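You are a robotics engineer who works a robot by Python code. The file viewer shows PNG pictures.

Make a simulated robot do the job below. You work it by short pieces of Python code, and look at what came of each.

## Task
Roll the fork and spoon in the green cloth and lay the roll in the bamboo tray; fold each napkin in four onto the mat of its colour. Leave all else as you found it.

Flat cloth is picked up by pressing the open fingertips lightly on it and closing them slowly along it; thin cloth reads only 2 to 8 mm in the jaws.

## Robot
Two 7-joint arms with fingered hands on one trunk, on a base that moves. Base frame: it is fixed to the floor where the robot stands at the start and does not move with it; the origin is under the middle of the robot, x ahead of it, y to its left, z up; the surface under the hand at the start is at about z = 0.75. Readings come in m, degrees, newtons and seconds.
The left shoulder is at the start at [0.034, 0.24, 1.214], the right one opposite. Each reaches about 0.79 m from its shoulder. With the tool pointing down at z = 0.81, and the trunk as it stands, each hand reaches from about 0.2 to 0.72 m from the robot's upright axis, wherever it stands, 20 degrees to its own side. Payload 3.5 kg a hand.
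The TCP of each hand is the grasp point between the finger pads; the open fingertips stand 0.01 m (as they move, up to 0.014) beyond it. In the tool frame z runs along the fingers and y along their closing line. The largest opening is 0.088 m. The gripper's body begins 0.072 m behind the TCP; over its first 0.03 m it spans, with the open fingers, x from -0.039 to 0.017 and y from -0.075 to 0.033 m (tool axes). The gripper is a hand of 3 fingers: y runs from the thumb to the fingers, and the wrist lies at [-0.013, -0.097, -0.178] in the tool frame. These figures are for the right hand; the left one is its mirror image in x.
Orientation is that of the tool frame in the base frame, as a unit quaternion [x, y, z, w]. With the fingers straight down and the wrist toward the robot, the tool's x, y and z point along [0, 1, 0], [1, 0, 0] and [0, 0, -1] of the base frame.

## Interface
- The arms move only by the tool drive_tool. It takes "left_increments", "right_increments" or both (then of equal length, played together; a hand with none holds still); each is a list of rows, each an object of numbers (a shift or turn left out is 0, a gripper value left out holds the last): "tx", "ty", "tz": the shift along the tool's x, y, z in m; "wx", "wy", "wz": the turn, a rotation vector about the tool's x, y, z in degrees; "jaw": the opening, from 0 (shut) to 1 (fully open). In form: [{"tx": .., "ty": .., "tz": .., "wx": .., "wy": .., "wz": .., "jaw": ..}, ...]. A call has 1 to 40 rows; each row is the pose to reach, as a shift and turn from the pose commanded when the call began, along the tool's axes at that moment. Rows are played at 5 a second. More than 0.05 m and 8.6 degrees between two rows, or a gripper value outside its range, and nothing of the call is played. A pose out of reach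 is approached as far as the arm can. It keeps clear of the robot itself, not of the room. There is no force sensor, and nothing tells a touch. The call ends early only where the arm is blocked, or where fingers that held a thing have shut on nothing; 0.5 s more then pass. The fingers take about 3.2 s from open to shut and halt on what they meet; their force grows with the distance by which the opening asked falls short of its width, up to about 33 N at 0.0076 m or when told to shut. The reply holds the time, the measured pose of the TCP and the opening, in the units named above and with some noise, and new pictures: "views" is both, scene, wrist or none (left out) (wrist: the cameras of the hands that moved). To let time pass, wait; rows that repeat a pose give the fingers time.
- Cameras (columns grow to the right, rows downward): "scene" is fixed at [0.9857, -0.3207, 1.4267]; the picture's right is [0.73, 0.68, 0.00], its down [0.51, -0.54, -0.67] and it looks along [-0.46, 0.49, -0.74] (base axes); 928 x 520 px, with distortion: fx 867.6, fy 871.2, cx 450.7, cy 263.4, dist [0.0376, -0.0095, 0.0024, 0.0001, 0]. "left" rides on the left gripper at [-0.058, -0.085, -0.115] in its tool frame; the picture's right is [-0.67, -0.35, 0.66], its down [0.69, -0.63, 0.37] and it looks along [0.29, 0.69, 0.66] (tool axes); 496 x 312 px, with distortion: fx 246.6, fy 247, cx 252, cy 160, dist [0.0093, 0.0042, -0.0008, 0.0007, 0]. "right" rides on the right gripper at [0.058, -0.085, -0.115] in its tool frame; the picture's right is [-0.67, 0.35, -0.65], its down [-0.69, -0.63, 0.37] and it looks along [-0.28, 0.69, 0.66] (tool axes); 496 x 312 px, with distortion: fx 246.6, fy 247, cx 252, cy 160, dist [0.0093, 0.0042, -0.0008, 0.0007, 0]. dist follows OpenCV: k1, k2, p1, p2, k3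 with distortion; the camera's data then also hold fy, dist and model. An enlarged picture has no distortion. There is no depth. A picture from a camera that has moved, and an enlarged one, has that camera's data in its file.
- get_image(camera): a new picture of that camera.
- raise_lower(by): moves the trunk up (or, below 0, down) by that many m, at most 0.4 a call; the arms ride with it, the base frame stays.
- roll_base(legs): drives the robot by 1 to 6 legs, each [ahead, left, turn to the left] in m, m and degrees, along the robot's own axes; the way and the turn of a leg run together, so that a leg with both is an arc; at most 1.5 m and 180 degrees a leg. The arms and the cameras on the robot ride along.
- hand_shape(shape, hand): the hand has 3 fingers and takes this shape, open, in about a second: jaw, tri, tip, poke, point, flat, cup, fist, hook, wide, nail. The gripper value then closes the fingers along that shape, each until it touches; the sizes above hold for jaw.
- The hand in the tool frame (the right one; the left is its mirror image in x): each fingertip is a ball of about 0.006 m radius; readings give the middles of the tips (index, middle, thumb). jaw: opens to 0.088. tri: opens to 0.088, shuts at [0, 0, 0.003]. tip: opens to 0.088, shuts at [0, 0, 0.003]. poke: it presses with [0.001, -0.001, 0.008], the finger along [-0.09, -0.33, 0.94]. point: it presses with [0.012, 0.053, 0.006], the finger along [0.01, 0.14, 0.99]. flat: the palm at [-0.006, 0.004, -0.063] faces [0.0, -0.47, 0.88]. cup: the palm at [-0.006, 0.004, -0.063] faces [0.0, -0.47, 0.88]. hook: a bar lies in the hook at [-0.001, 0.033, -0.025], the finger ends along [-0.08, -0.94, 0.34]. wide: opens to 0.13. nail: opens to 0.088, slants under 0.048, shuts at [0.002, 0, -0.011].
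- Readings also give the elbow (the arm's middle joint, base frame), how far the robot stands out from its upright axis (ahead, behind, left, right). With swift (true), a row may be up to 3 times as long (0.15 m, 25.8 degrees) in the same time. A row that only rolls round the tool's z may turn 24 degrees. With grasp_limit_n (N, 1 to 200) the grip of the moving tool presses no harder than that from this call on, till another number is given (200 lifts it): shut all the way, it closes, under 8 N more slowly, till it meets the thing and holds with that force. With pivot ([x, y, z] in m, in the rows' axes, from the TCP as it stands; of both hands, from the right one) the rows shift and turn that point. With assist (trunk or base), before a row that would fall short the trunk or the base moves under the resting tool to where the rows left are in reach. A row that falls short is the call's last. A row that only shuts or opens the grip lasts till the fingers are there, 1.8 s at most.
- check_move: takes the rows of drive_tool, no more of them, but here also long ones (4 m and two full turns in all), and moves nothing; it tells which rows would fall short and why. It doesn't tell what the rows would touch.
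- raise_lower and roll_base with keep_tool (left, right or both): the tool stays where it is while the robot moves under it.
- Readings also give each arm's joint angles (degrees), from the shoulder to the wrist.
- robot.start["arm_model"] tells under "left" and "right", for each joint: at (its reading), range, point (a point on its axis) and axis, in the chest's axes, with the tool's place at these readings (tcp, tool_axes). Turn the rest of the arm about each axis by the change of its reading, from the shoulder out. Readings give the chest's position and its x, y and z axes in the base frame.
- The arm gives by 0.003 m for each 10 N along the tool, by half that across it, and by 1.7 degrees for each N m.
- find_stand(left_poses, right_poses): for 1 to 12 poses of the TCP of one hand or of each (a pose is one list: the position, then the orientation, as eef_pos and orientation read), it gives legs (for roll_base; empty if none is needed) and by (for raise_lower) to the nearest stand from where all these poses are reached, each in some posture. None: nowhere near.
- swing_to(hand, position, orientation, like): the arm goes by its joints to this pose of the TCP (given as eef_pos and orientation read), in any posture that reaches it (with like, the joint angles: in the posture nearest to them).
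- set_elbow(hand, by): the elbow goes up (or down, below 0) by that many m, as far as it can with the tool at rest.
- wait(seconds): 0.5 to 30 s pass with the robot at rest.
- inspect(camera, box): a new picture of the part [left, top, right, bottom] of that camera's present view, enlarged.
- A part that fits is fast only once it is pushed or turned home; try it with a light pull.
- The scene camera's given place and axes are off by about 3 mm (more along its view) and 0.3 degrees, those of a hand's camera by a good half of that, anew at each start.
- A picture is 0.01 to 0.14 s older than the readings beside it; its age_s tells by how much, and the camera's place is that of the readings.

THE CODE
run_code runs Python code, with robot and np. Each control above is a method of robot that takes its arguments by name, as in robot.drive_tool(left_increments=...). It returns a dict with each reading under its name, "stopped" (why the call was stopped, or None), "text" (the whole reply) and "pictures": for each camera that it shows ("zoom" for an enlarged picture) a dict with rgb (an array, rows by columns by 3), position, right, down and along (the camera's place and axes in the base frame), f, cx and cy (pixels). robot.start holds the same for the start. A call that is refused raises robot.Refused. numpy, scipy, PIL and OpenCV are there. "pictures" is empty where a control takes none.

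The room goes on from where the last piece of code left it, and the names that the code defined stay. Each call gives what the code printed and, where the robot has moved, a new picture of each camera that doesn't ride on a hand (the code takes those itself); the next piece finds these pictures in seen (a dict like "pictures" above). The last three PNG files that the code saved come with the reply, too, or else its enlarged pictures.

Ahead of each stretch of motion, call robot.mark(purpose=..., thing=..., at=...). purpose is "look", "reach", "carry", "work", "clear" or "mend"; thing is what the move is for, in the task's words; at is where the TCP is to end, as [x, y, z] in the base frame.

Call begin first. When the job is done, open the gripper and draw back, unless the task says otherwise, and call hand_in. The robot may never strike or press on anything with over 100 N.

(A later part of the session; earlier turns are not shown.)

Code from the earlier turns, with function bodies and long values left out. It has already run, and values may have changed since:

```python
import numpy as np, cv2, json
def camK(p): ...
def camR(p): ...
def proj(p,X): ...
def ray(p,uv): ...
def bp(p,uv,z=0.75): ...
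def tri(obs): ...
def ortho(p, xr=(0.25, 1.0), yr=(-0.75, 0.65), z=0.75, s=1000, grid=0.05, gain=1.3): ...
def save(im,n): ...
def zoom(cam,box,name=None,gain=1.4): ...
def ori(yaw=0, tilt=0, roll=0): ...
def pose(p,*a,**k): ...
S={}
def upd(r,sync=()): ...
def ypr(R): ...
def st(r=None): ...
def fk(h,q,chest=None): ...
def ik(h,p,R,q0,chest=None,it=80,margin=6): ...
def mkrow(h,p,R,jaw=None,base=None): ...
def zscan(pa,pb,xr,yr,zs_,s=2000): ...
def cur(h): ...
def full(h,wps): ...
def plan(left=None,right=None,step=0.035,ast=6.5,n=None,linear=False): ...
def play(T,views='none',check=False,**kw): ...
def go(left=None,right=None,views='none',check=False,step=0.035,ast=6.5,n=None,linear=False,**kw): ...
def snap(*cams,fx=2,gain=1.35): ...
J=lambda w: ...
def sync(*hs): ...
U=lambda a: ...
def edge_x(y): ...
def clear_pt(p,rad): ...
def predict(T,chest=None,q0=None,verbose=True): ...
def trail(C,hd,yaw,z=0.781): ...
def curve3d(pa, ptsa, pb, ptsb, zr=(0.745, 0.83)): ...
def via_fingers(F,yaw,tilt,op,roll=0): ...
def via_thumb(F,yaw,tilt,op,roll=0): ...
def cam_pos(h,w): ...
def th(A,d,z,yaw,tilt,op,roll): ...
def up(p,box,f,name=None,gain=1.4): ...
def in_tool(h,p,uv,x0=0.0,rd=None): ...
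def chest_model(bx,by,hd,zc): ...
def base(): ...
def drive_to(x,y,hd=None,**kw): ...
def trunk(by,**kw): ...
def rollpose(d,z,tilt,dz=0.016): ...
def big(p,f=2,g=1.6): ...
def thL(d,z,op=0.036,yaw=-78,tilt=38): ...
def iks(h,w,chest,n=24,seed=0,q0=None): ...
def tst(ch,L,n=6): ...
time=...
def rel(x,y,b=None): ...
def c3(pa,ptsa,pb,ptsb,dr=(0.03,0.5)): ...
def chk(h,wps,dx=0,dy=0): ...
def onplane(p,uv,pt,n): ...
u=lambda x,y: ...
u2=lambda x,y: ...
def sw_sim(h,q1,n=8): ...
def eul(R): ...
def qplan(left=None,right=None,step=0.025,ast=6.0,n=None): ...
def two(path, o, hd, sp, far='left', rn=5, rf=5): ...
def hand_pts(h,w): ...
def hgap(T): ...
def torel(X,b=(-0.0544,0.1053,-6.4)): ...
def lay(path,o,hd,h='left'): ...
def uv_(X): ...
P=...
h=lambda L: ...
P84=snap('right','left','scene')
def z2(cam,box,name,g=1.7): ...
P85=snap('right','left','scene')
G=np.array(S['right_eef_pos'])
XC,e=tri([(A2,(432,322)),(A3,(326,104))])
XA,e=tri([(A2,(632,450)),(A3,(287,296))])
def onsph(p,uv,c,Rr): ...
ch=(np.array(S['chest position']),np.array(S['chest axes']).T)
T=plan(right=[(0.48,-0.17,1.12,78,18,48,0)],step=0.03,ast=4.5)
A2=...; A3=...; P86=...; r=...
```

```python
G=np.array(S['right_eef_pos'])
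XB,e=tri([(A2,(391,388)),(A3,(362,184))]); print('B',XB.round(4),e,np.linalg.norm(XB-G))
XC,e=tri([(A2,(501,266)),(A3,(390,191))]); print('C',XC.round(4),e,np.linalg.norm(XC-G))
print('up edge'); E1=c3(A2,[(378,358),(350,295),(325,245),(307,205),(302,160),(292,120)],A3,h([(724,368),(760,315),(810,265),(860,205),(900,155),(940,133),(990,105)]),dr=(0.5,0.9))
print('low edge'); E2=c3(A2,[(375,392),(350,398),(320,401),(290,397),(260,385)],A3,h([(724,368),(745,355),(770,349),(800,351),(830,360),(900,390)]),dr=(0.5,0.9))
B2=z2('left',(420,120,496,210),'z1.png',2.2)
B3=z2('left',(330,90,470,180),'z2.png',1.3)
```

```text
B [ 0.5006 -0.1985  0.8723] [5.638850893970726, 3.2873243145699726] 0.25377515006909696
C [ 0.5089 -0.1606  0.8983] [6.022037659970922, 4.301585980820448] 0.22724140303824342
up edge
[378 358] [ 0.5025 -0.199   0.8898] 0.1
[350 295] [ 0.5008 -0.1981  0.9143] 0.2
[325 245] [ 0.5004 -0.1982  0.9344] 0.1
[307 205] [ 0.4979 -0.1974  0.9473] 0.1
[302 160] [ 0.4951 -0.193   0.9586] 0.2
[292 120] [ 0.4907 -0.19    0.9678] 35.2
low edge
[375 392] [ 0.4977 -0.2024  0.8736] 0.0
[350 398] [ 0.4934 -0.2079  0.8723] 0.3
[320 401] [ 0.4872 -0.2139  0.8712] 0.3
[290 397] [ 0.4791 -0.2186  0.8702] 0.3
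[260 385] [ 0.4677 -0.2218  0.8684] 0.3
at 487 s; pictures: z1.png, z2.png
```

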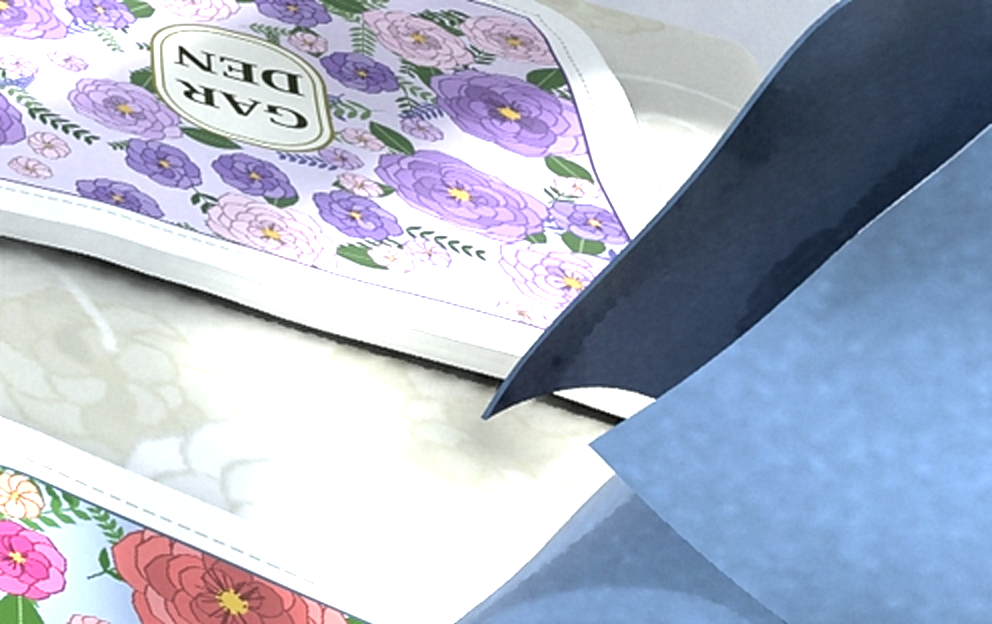

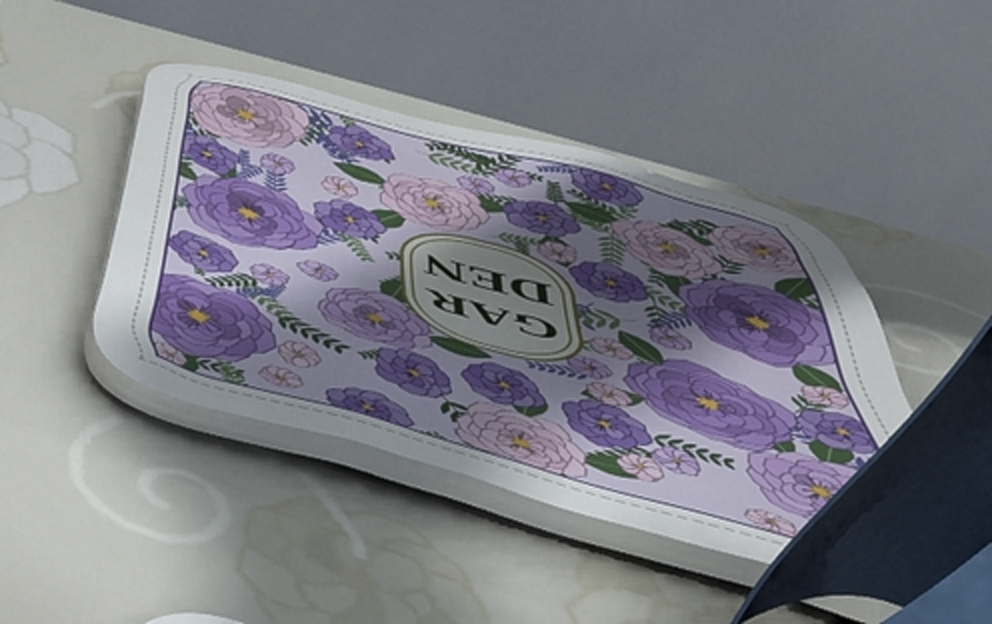

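```python
P87=snap('left')
ims=[cv2.resize(p['left']['rgb'][85:195,325:496],None,fx=4,fy=4,interpolation=cv2.INTER_CUBIC) for p in(P84,P85,P86,P87)]
save(np.clip(np.vstack([np.hstack(ims[:2]),np.hstack(ims[2:])])*1.3,0,255).astype(np.uint8),'cmp.png')
```

```text
at 487 s; pictures: left.png, cmp.png
```

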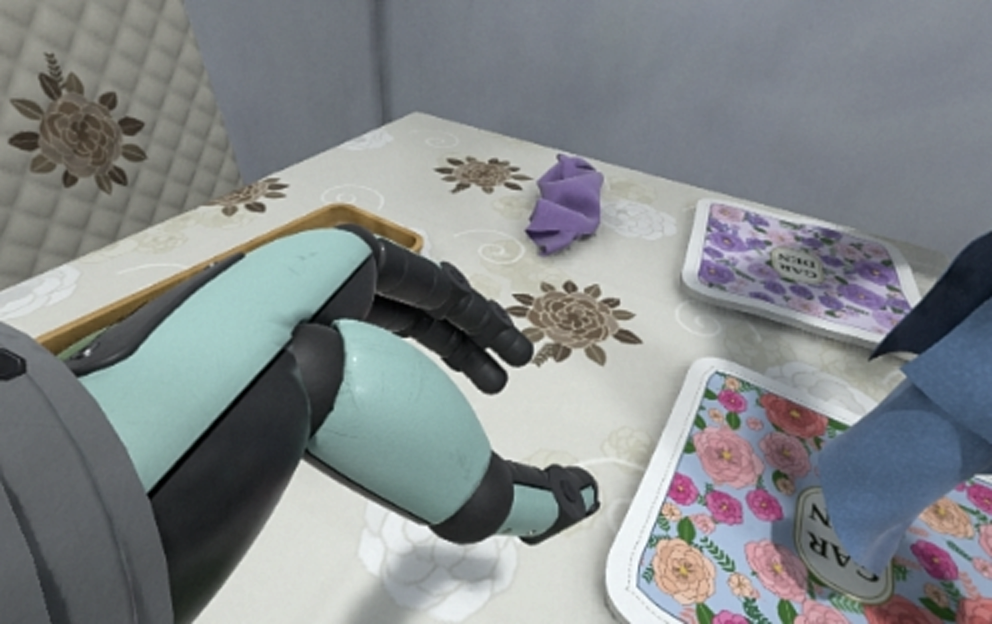

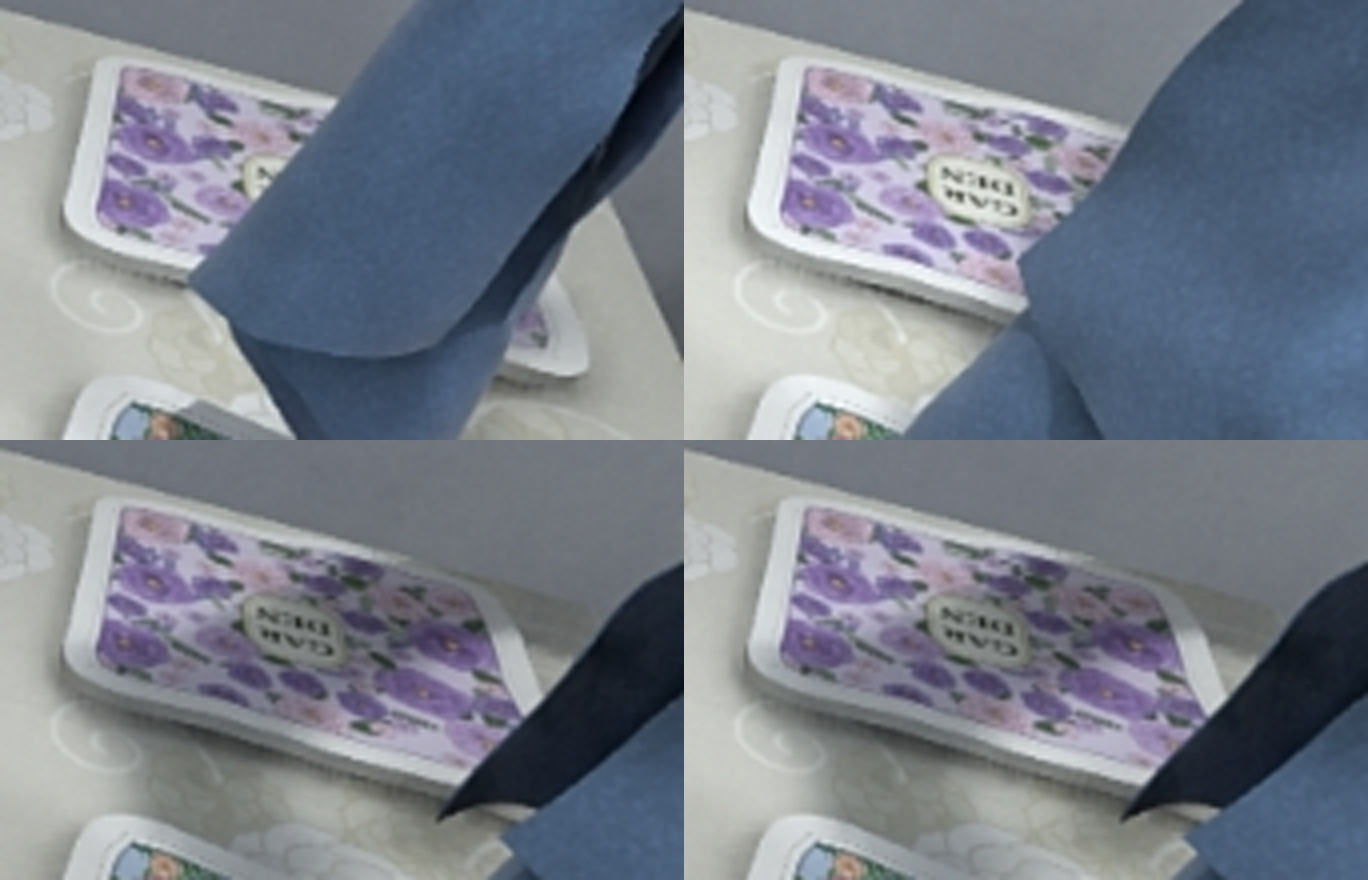

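```python
WL=[(0.59,-0.13,0.905,-60,0,-62,J(0.03)),(0.555,-0.178,0.895,-66,0,-70,J(0.025)),(0.523,-0.192,0.891,-66,0,-70,J(0.024))]
T=plan(left=WL+[(0.490,-0.2115,0.889,-66,0,-70,J(0.024))],step=0.022); play(T,check=True); predict(T)
TT={'left':T['left'],'right':np.tile(cur('right'),(len(T['left']),1))}; print(hgap(TT))
print(cam_pos('left',T['left'][-1]).round(3))
```

```text
every row is in reach | rows 12
left min clear 0.115 row 11 elb [0.382 0.125 0.931] ikerr 0.0000 elbow angle 55..78 qend [ 47.  30. -33.  78. 144. -92.  25.] elb end [0.382 0.125 0.931]
[0.219 0.21  0.202 0.193 0.186 0.18  0.176 0.169 0.162 0.152 0.141 0.131]
[ 0.536 -0.098  0.983]
at 487 s; pictures: scene
```

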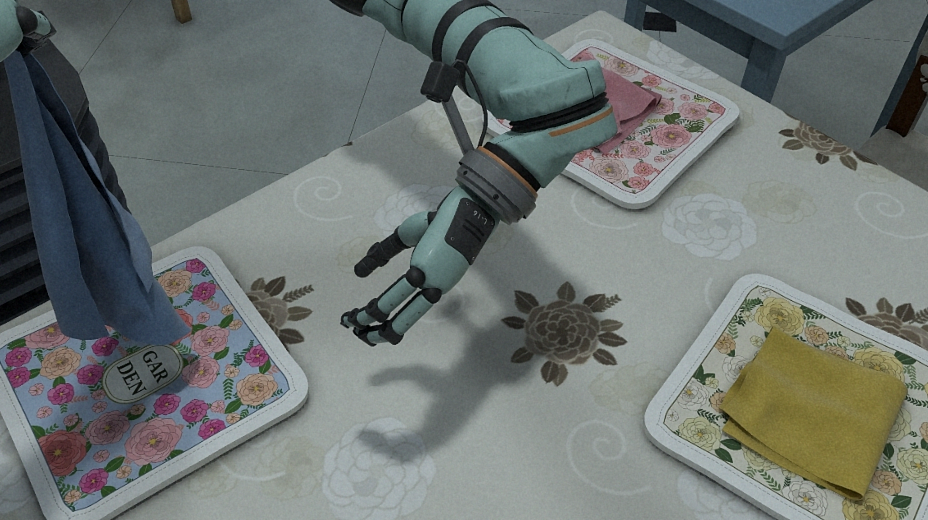

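```python
robot.mark(purpose='reach',thing='blue napkin',at=[0.49,-0.2115,0.889])
r=go(left=WL,step=0.022); st(r); time.sleep(0.7)
P88=snap('left','scene')
A2=z2('scene',(40,250,220,380),'z2.png',1.9)
A3=z2('left',(215,130,375,260),'z3.png',1.8)
print(proj(A2,XB),2*proj(A3,XB))
```

```text
left [ 0.5215 -0.1931  0.8937] ytr [-66.9   1.  -70.1] w 0.0252 err mm [-1.5 -1.1  2.7] elb [0.389, 0.115, 0.94] q [49.8, 28.3, -27.9, 69.5, 146.7, -100.8, 25.7]
right [ 0.4809 -0.1697  1.1229] ytr [78.  18.1 48.2] w 0.0 err mm [0.9 0.3 2.9] elb [0.376, -0.536, 1.104] q [83.6, 36.2, -44.9, 86.7, 152.8, -79.5, 24.9]
t 489.5 base [0.0565, -0.1712, -8.3] chest [0.0771, -0.1759, 1.1303] trunk [-0.208, 0.246]
[386.4792 344.224 ] [414.4995 485.2184]
at 490 s; pictures: scene, left.png, z2.png, z3.png
```

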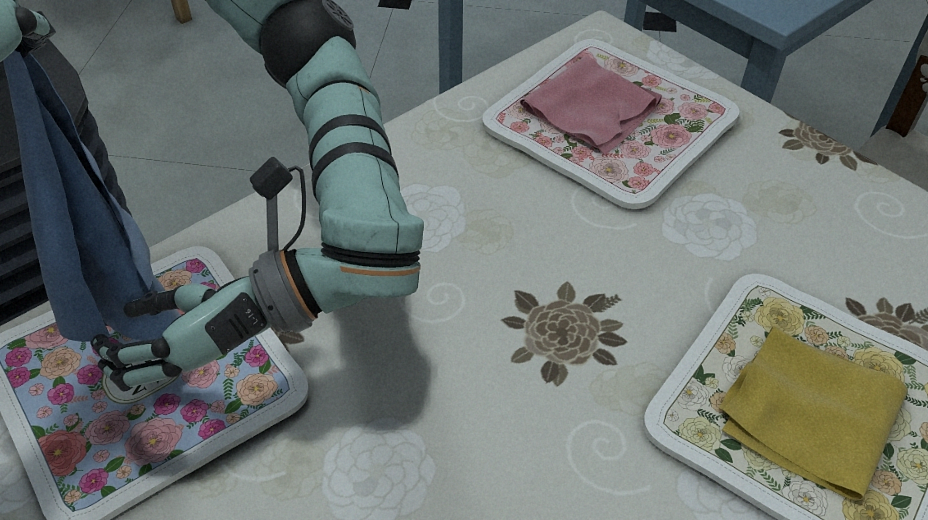

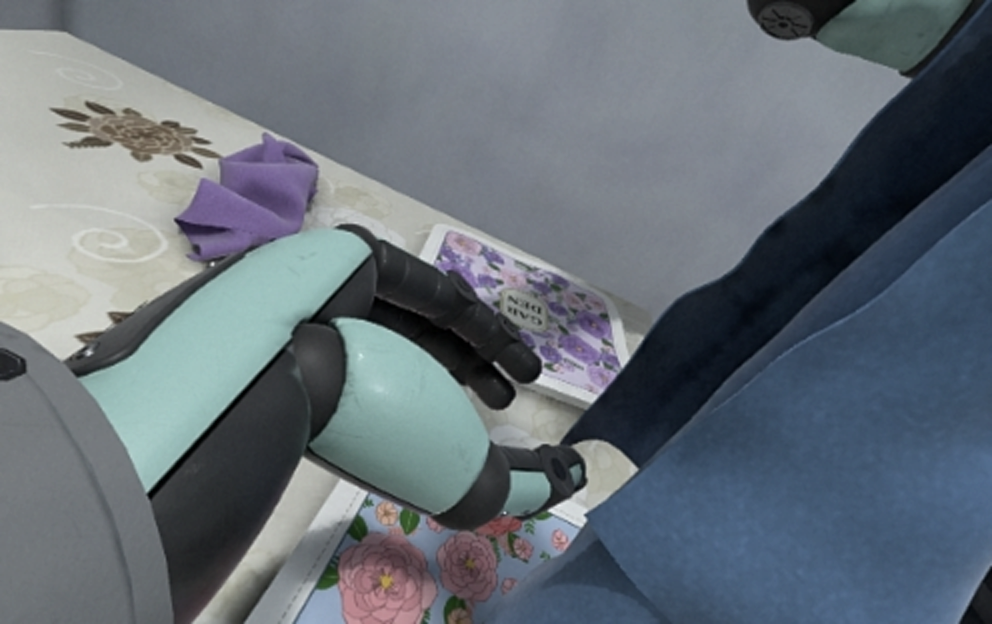

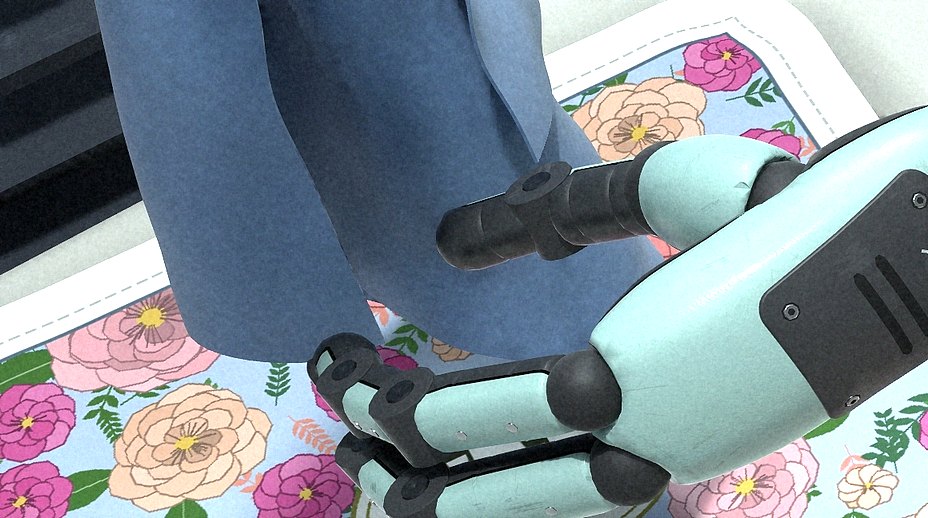

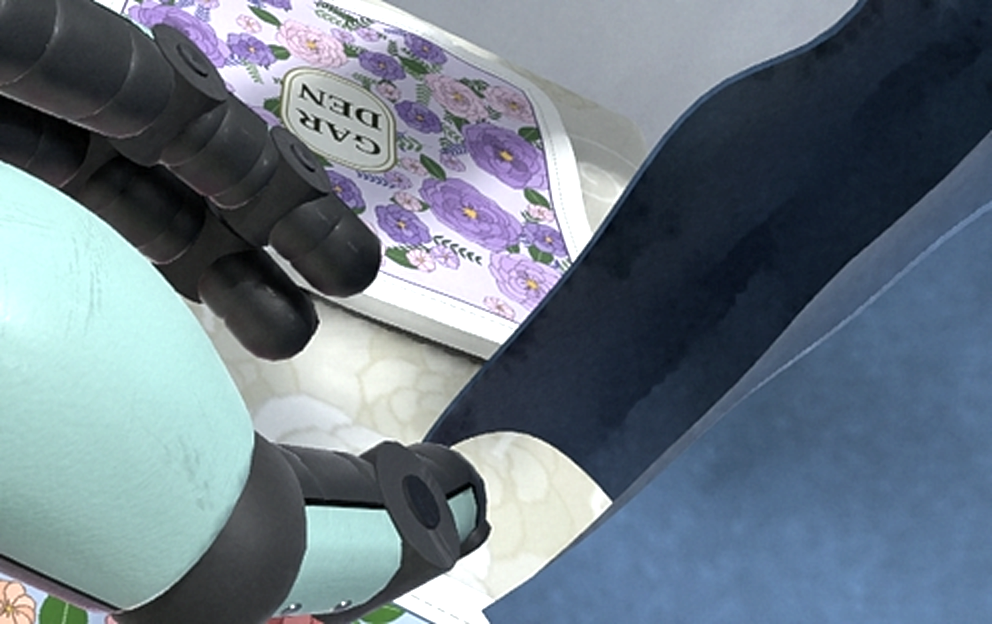

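```python
r=go(left=[(0.505,-0.1995,0.888,-65,0,-70,J(0.024)),(0.4905,-0.2105,0.8865,-62,0,-70,J(0.022))],step=0.01); st(r)
A2=z2('scene',(40,250,220,380),'z2.png',1.9)
A3=z2('left',(215,130,375,260),'z3.png',2.2)
```

```text
left [ 0.4895 -0.212   0.8892] ytr [-62.8   1.  -70.2] w 0.0231 err mm [-1.  -1.5  2.7] elb [0.363, 0.127, 0.917] q [43.1, 28.2, -27.5, 81.9, 137.8, -90.4, 28.0]
right [ 0.4806 -0.1696  1.123 ] ytr [78.  18.1 48.2] w 0.0 err mm [0.6 0.4 3. ] elb [0.376, -0.536, 1.104] q [83.6, 36.2, -44.9, 86.6, 152.8, -79.5, 24.9]
t 491.3 base [0.0565, -0.1712, -8.3] chest [0.0768, -0.1758, 1.1303] trunk [-0.208, 0.246]
at 491 s; pictures: scene, z2.png, z3.png
```

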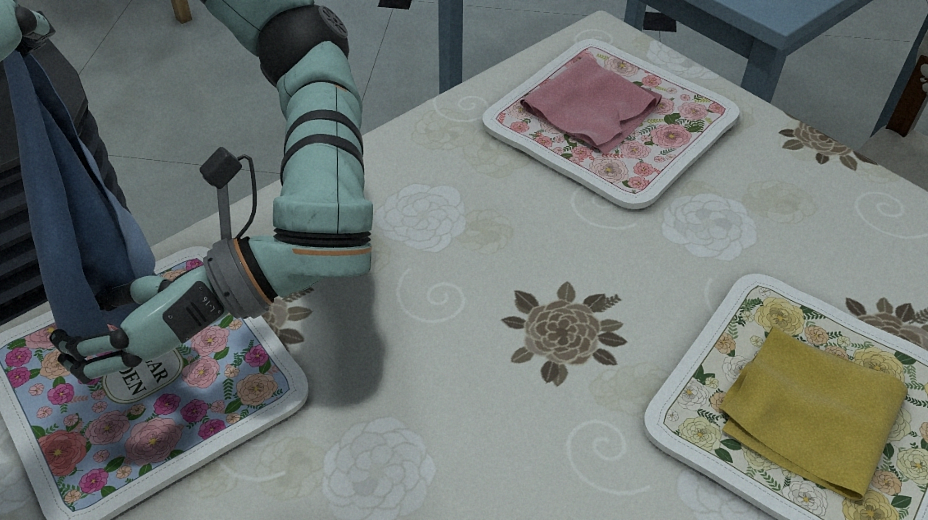

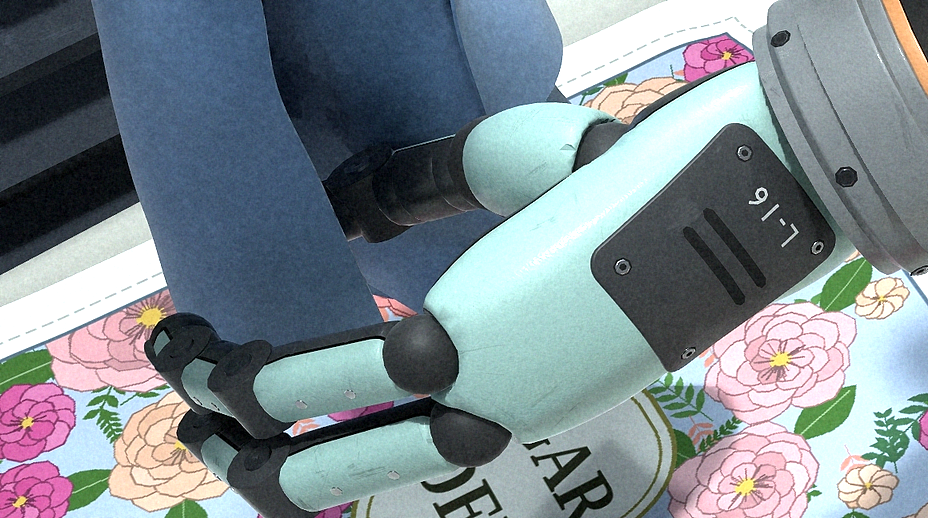

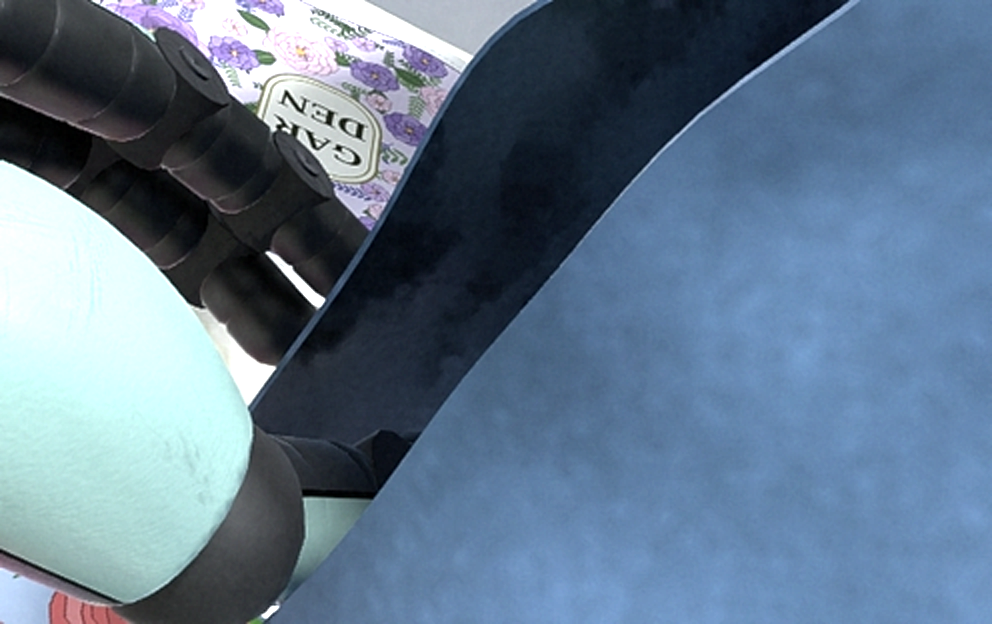

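```python
r=go(left=[(0.4905,-0.2105,0.8865,-62,0,-70,0)],grasp_limit_n=12); st(r)
hd=-9.0; N=rel(0.365,0.03); print(N)
def spr(Rp,th,h_,Lh): return np.array(Rp)+Lh*np.r_[np.sin(np.radians(th))*U(h_),-np.cos(np.radians(th))]
R1=(0.468,-0.175,1.118); R2=(0.445,-0.185,1.085); R3=(*N,1.035)
WR=[(*R1,80,12,44,0),(*R2,81,6,24,0),(*R3,hd+90,0,0,0)]
WL=[(*spr(R1,28,-20,0.228),-72,0,-52,0),(*spr(R2,59,-12,0.222),-87,0,-20,0),(*spr(R3,90,hd,0.22),hd-90,0,12,0)]
T=plan(WL,WR,step=0.03); play(T,check=True); predict(T); print(hgap(T)); print(np.linalg.norm(T['left'][:,:3]-T['right'][:,:3],axis=1).round(3))
A3=z2('left',(215,130,375,260),'z3.png',2.2)
```

```text
left [ 0.4895 -0.2119  0.8892] ytr [-62.8   1.  -70.2] w 0.0 err mm [-1.  -1.4  2.7] elb [0.363, 0.127, 0.917] q [43.1, 28.2, -27.5, 81.9, 137.8, -90.4, 28.0]
right [ 0.4806 -0.1697  1.123 ] ytr [78.  18.1 48.2] w 0.0 err mm [0.6 0.3 3. ] elb [0.376, -0.536, 1.104] q [83.6, 36.2, -44.9, 86.6, 152.8, -79.5, 24.9]
t 493.3 base [0.0565, -0.1712, -8.3] chest [0.0768, -0.1758, 1.1303] trunk [-0.208, 0.246]
[ 0.422  -0.1942]
every row is in reach | rows 16
left min clear 0.120 row 0 elb [0.388 0.114 0.936] ikerr 0.0003 elbow angle 46..76 qend [  79.   29.  -29.   76.  111. -105.  -10.] elb end [0.465 0.06  1.073]
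right min clear 0.289 row 0 elb [ 0.381 -0.533  1.105] ikerr 0.0003 elbow angle 85..119 qend [ 87.  43. -52. 119. 116. -82.  28.] elb end [ 0.369 -0.562  1.13 ]
[0.128 0.126 0.121 0.118 0.114 0.108 0.104 0.101 0.098 0.095 0.092 0.091
 0.091 0.092 0.096 0.1  ]
[0.232 0.23  0.229 0.228 0.227 0.227 0.226 0.225 0.224 0.222 0.219 0.217
 0.216 0.216 0.217 0.22 ]
at 494 s; pictures: scene, z3.png
```

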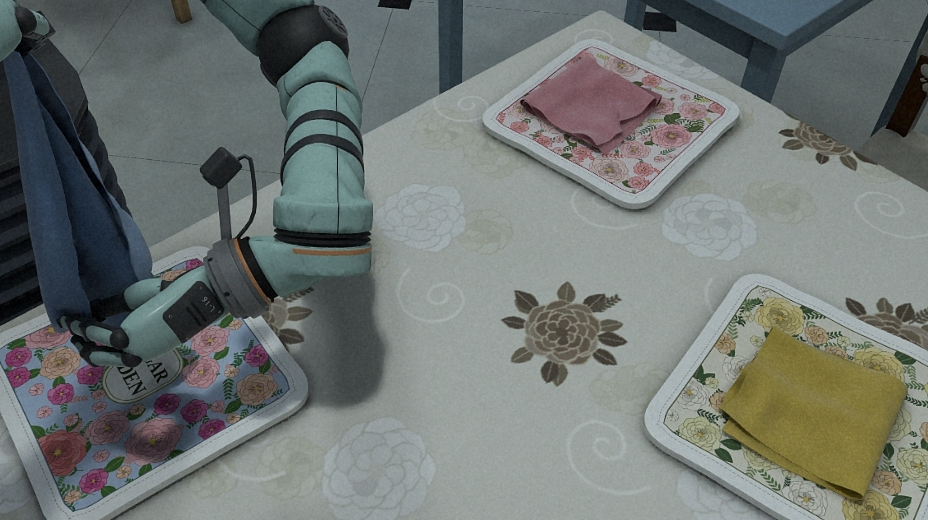

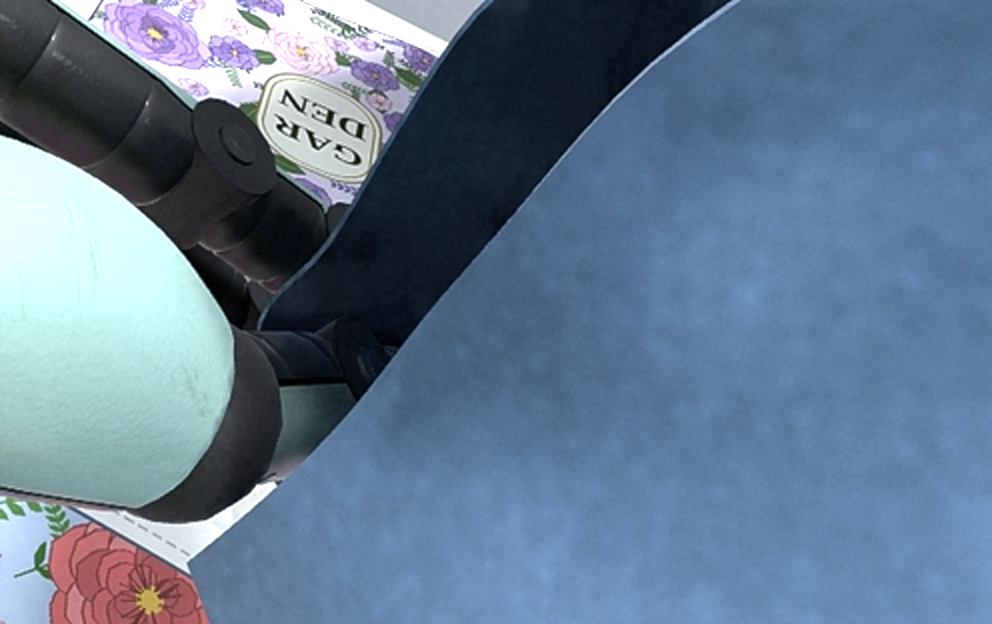

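```python
robot.mark(purpose='work',thing='blue napkin',at=[0.639,-0.229,1.035])
r=play(T); st(r); time.sleep(2.5)
P89=snap('right','left','scene')
```

```text
left [ 0.6387 -0.2289  1.0376] ytr [-98.5   0.4  11.9] w 0.0 err mm [-0.6 -0.3  2.6] elb [0.462, 0.062, 1.075] q [79.4, 29.0, -28.7, 76.2, 111.8, -105.2, -9.6]
right [ 0.4217 -0.1936  1.0383] ytr [80.8 -0.1  0.1] w 0.0 err mm [-0.3  0.6  3.3] elb [0.368, -0.556, 1.119] q [85.2, 41.3, -48.8, 119.1, 116.5, -87.0, 30.8]
t 498.6 base [0.0565, -0.1712, -8.3] chest [0.077, -0.1761, 1.1303] trunk [-0.208, 0.246]
at 499 s; pictures: scene, right.png, left.png
```

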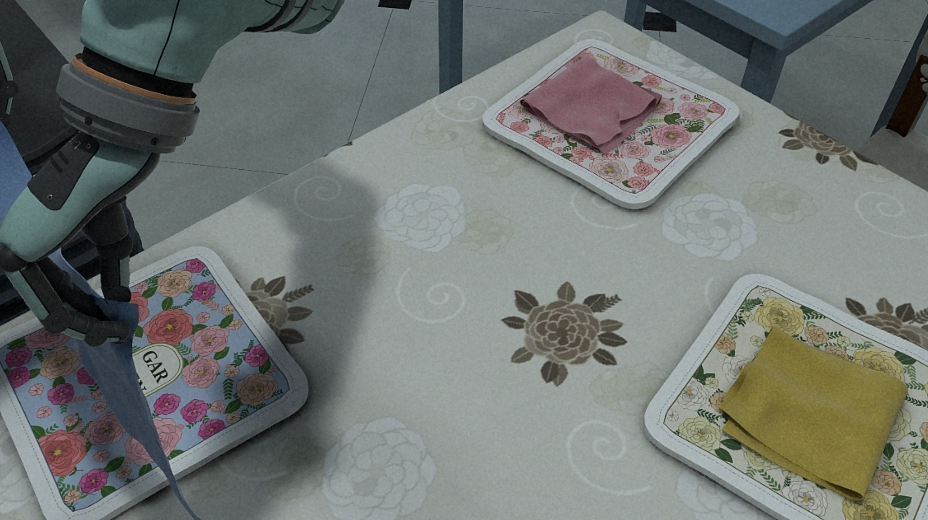

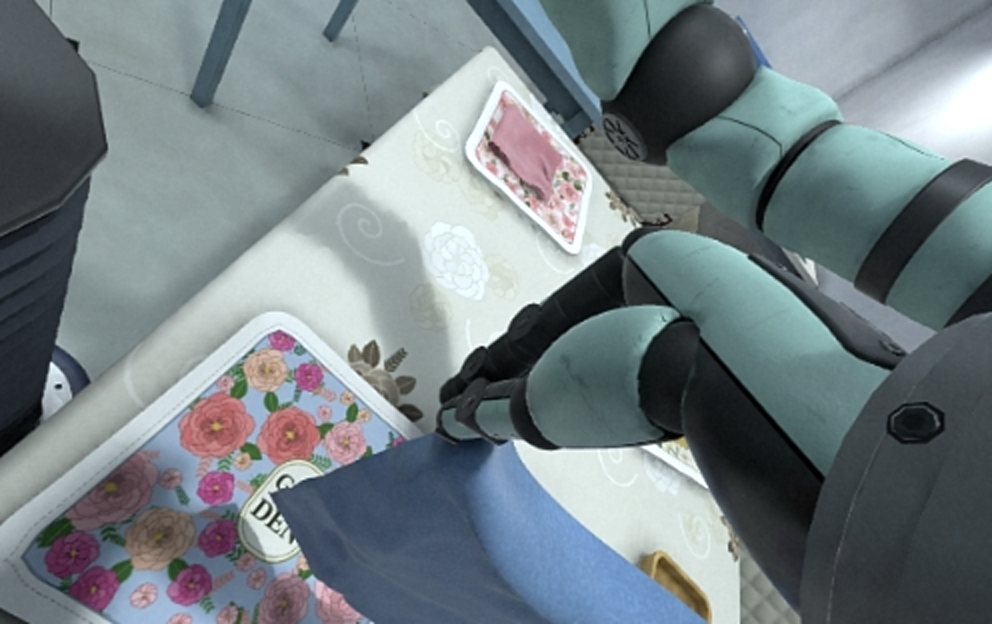

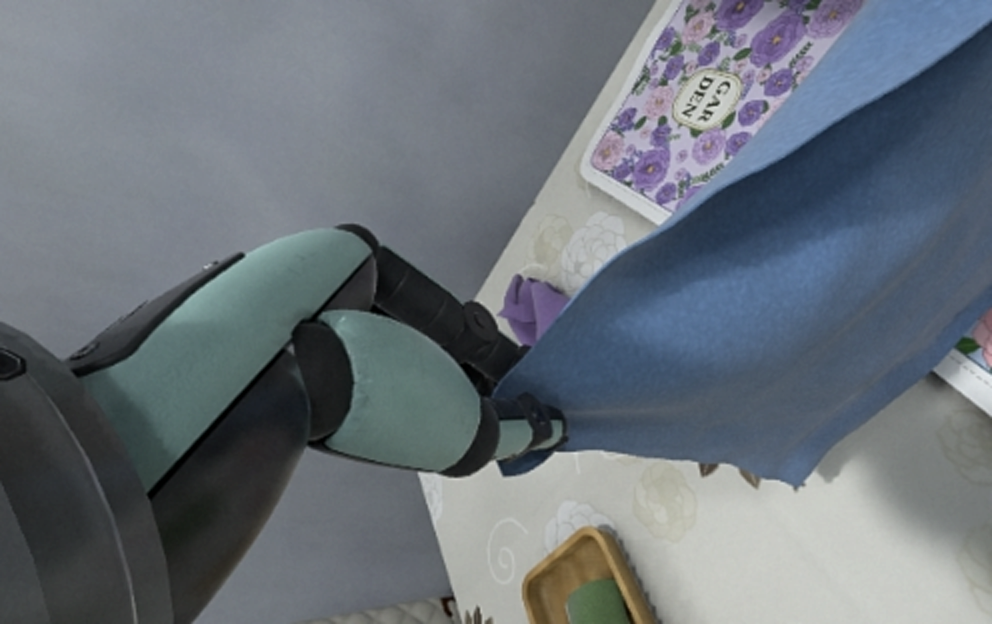

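```python
Lp=np.array(S['left_eef_pos']); Rp=np.array(S['right_eef_pos'])
print('A',tri([(P['left'],(399,244)),(P['scene'],(203,523))]))
for z in(0.78,0.79,0.80,0.81): print('C',bp(P['right'],(136.5,246.5),z).round(3),' A',bp(P['left'],(399,244),z).round(3))
print('B tip',tri([(P['left'],(252,237.5)),(P['scene'],(138,306))]))
top=c3(P['left'],h([(497,392),(560,310),(610,260),(660,232),(720,175),(790,95),(860,10)]),P['scene'],[(110,303),(80,280),(55,250),(35,200),(25,165),(0,120)],dr=(0.08,0.3))
a=ortho(P86['scene'],(0.28,0.64),(-0.36,0.02),0.759,2000,0.02); b_=ortho(P84['right'],(0.28,0.64),(-0.36,0.02),0.759,2000,0.02); save(np.hstack([a,b_]),'o1.png')
A1=z2('scene',(0,220,260,520),'z1.png',1.7)
```

```text
A (array([ 0.659 , -0.2299,  0.8227]), [5.8182247712441795, 8.45544592180115])
C [ 0.438 -0.176  0.78 ]  A [ 0.674 -0.237  0.78 ]
C [ 0.435 -0.179  0.79 ]  A [ 0.671 -0.234  0.79 ]
C [ 0.433 -0.181  0.8  ]  A [ 0.668 -0.231  0.8  ]
C [ 0.431 -0.184  0.81 ]  A [ 0.665 -0.228  0.81 ]
B tip (array([ 0.6491, -0.2144,  1.0493]), [2.8768512550793446, 2.946752219564232])
[248. 196.] [ 0.6322 -0.2266  1.0546] 0.4
[280. 155.] [ 0.6035 -0.2268  1.0496] 0.3
[305. 130.] [ 0.5857 -0.2248  1.0453] 0.2
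[330. 116.] [ 0.5738 -0.2225  1.0373] 0.1
[360.  88.] [ 0.5553 -0.2198  1.0329] 0.3
[395.  48.] [ 0.5352 -0.2137  1.0351] 0.2
[430.   5.] [ 0.5186 -0.2087  1.0378] 0.1
at 499 s; pictures: o1.png, z1.png
```

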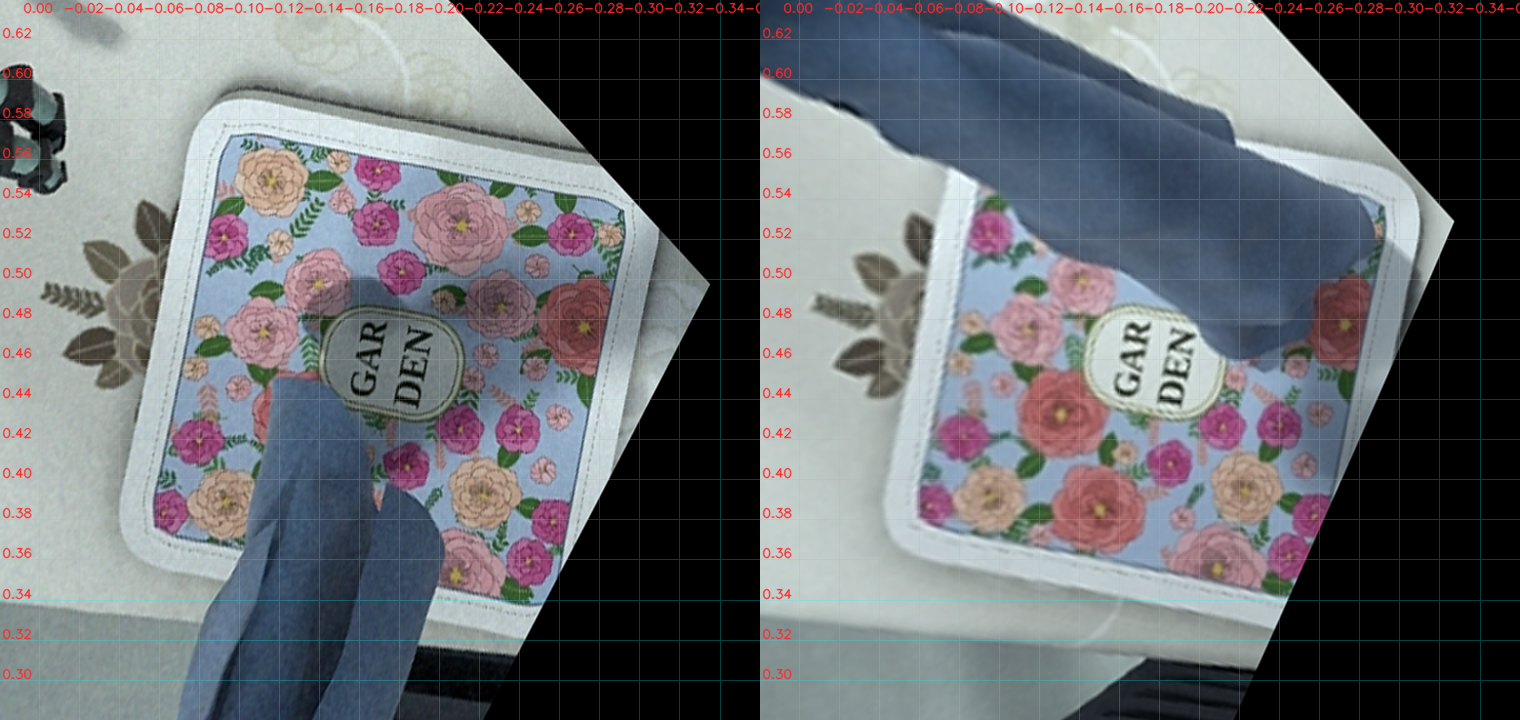

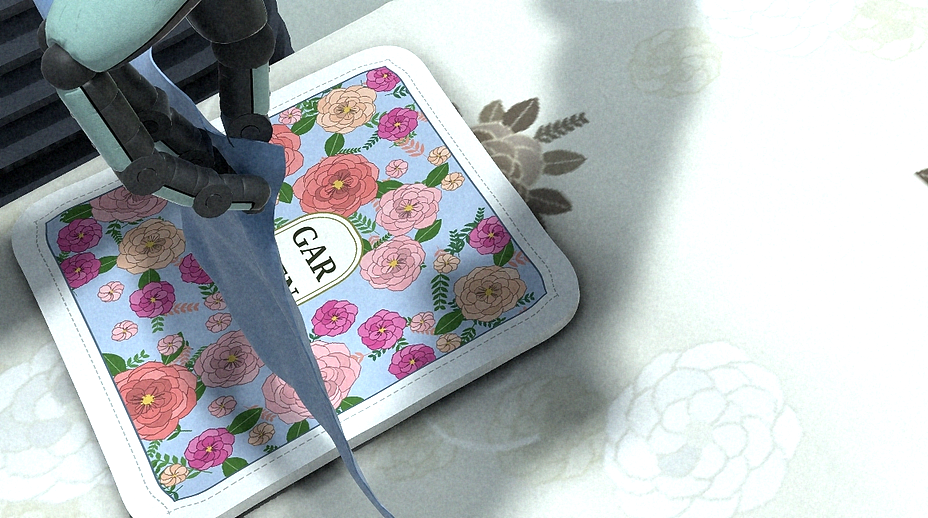

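```python
hd=-10.0; MC=np.array([0.458,-0.177]); O=MC-0.166*U(hd); print(O)
path=[(0.11,1.02,0),(0.082,0.997,0),(0.045,0.98,3),(0,0.962,6),(-0.042,0.926,8),(-0.072,0.882,4),(-0.036,0.865,-6),(-0.002,0.84,-16),(0.024,0.805,-24),(0.039,0.779,-28)]
WL,WR=two(path,O,hd,0.228,'left',0,12)
for dy in(0.0,0.025):
    bxy=O-0.37*U(hd)+dy*U(hd+90); ch=chest_model(*bxy,-8.3,1.13); print(bxy)
    predict({'left':np.array(WL),'right':np.array(WR)},ch)
print(hgap({'left':np.array(WL),'right':np.array(WR)}))
```

```text
[ 0.2945 -0.1482]
[-0.0699 -0.0839]
left min clear 0.086 row 9 elb [0.281 0.122 0.941] ikerr 0.0003 elbow angle 44..75 qend [ 56.  13. -15.  44. 115. -83. -76.] elb end [0.281 0.122 0.941]
right min clear 0.177 row 9 elb [ 0.243 -0.392  0.998] ikerr 0.0002 elbow angle 99..129 qend [ 71.  22. -74.  99.  92. -96.  30.] elb end [ 0.243 -0.392  0.998]
[-0.0655 -0.0593]
left min clear 0.086 row 9 elb [0.285 0.132 0.944] ikerr 0.0003 elbow angle 42..75 qend [ 57.  11. -17.  42. 113. -81. -76.] elb end [0.285 0.132 0.944]
right min clear 0.177 row 9 elb [ 0.238 -0.391  0.994] ikerr 0.0001 elbow angle 103..130 qend [ 68.  26. -72. 103.  92. -97.  30.] elb end [ 0.238 -0.391  0.994]
[0.107 0.107 0.105 0.104 0.104 0.105 0.109 0.114 0.117 0.119]
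at 499 s; pictures: none, as the robot has not moved
```

```python
robot.mark(purpose='carry',thing='blue napkin',at=[0.30,-0.105,1.035])
r=drive_to(-0.066,-0.08); st(r); time.sleep(2.5)
P90=snap('right','left','scene')
A1=z2('scene',(60,100,330,400),'z1.png',1.7)
```

```text
left [ 0.5113 -0.1373  1.0387] ytr [-98.5   0.1  12.2] w 0.0 err mm [0. 0. 0.] elb [0.337, 0.153, 1.076] q [79.4, 29.1, -29.0, 76.6, 111.6, -105.3, -9.3]
right [ 0.2947 -0.1024  1.0392] ytr [80.8 -0.1 -0. ] w 0.0 err mm [0. 0. 0.] elb [0.243, -0.466, 1.119] q [85.2, 41.3, -48.8, 119.1, 116.6, -87.0, 30.8]
t 500.8 base [-0.0714, -0.0808, -7.9] chest [-0.0502, -0.0847, 1.1304] trunk [-0.208, 0.246]
at 503 s; pictures: scene, right.png, left.png, z1.png
```

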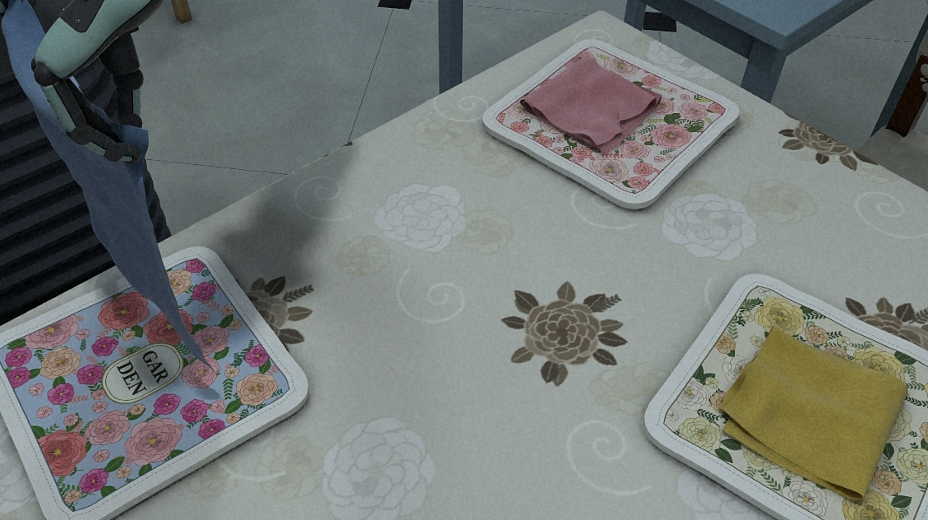

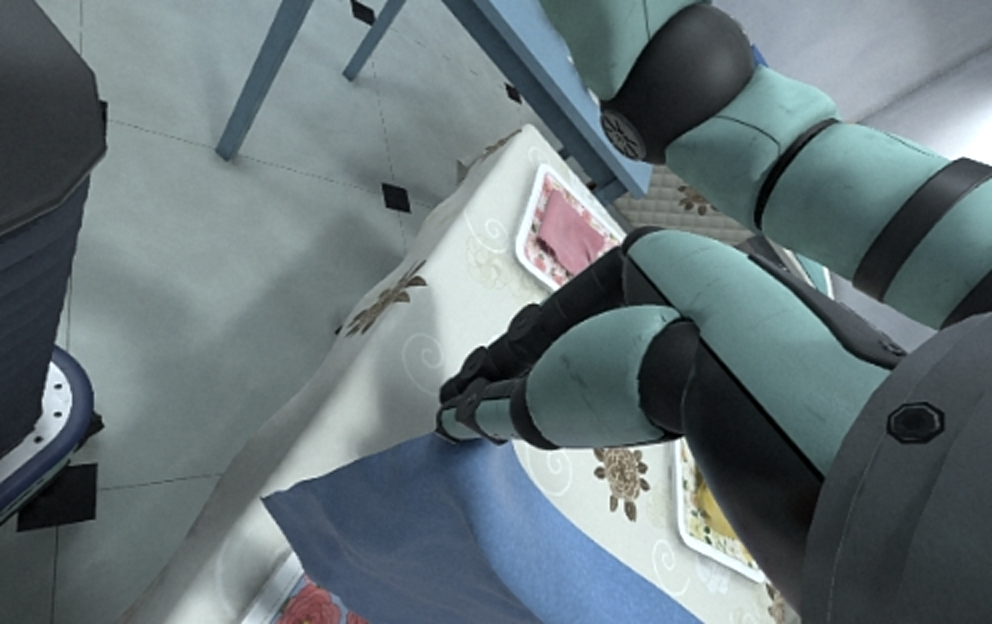

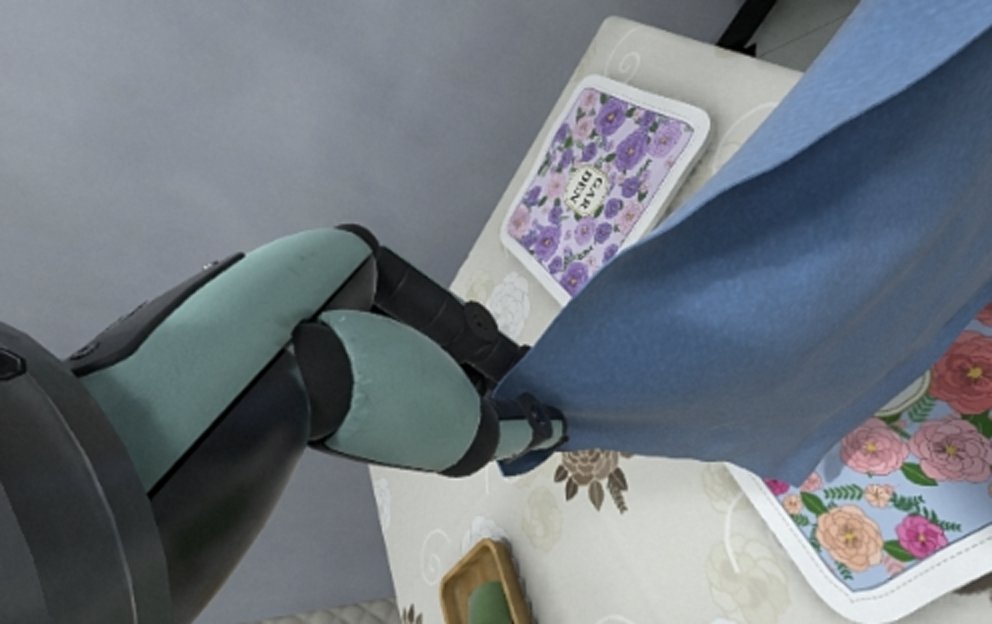

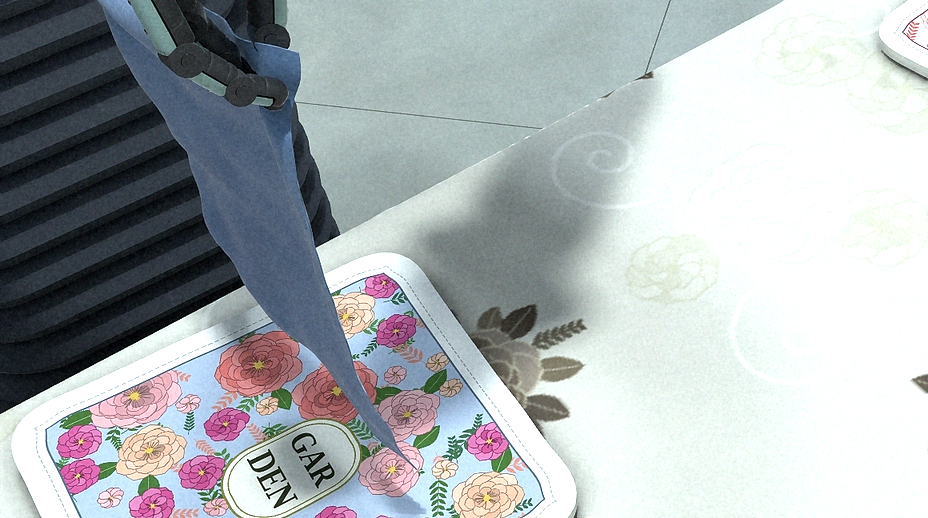

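```python
Lp=np.array(S['left_eef_pos']); Rp=np.array(S['right_eef_pos'])
def uvz(X): return np.round([ (X[:2]-O)@U(hd),(X[:2]-O)@U(hd+90),X[2]],4)
XA,e=tri([(P['left'],(398,242.5)),(A1,(418,470))]); print('A',uvz(XA),e)
XB,e=tri([(P['left'],(252,237.5)),(A1,(300,54))]); print('B',uvz(XB),e,np.linalg.norm(XA-XB))
print('L',uvz(Lp),'R',uvz(Rp))
XC,e=tri([(P['right'],(130.5,248)),(A1,(220,246))]); print('C',uvz(XC),e,np.linalg.norm(XA-XC))
for z in(0.79,0.80,0.81,0.82): print(uvz(bp(P['right'],(130.5,248),z)),proj(A1,bp(P['right'],(130.5,248),z)).round())
print('shadow A',uvz(bp(A1,(427,512),0.759)))
Z=z2('right',(200,160,310,250),'z2.png',2.0)
```

```text
A [0.241  0.0489 0.8027] [0.528356591667117, 1.1754153834062877]
B [0.2212 0.0636 1.0487] [3.1021386172401075, 4.492271668396513] 0.2472078362308009
L [0.2116 0.0484 1.0387] R [-0.0078  0.0451  1.0392]
C [0.0033 0.0446 0.7797] [11.731728472368847, 23.372698718884674] 0.2388712600381419
[0.0006 0.0556 0.79  ] [249. 209.]
[-0.0011  0.0529  0.8   ] [239. 197.]
[-0.0029  0.0502  0.81  ] [228. 185.]
[-0.0046  0.0475  0.82  ] [218. 173.]
shadow A [0.2348 0.0469 0.759 ]
at 503 s; pictures: z2.png
```

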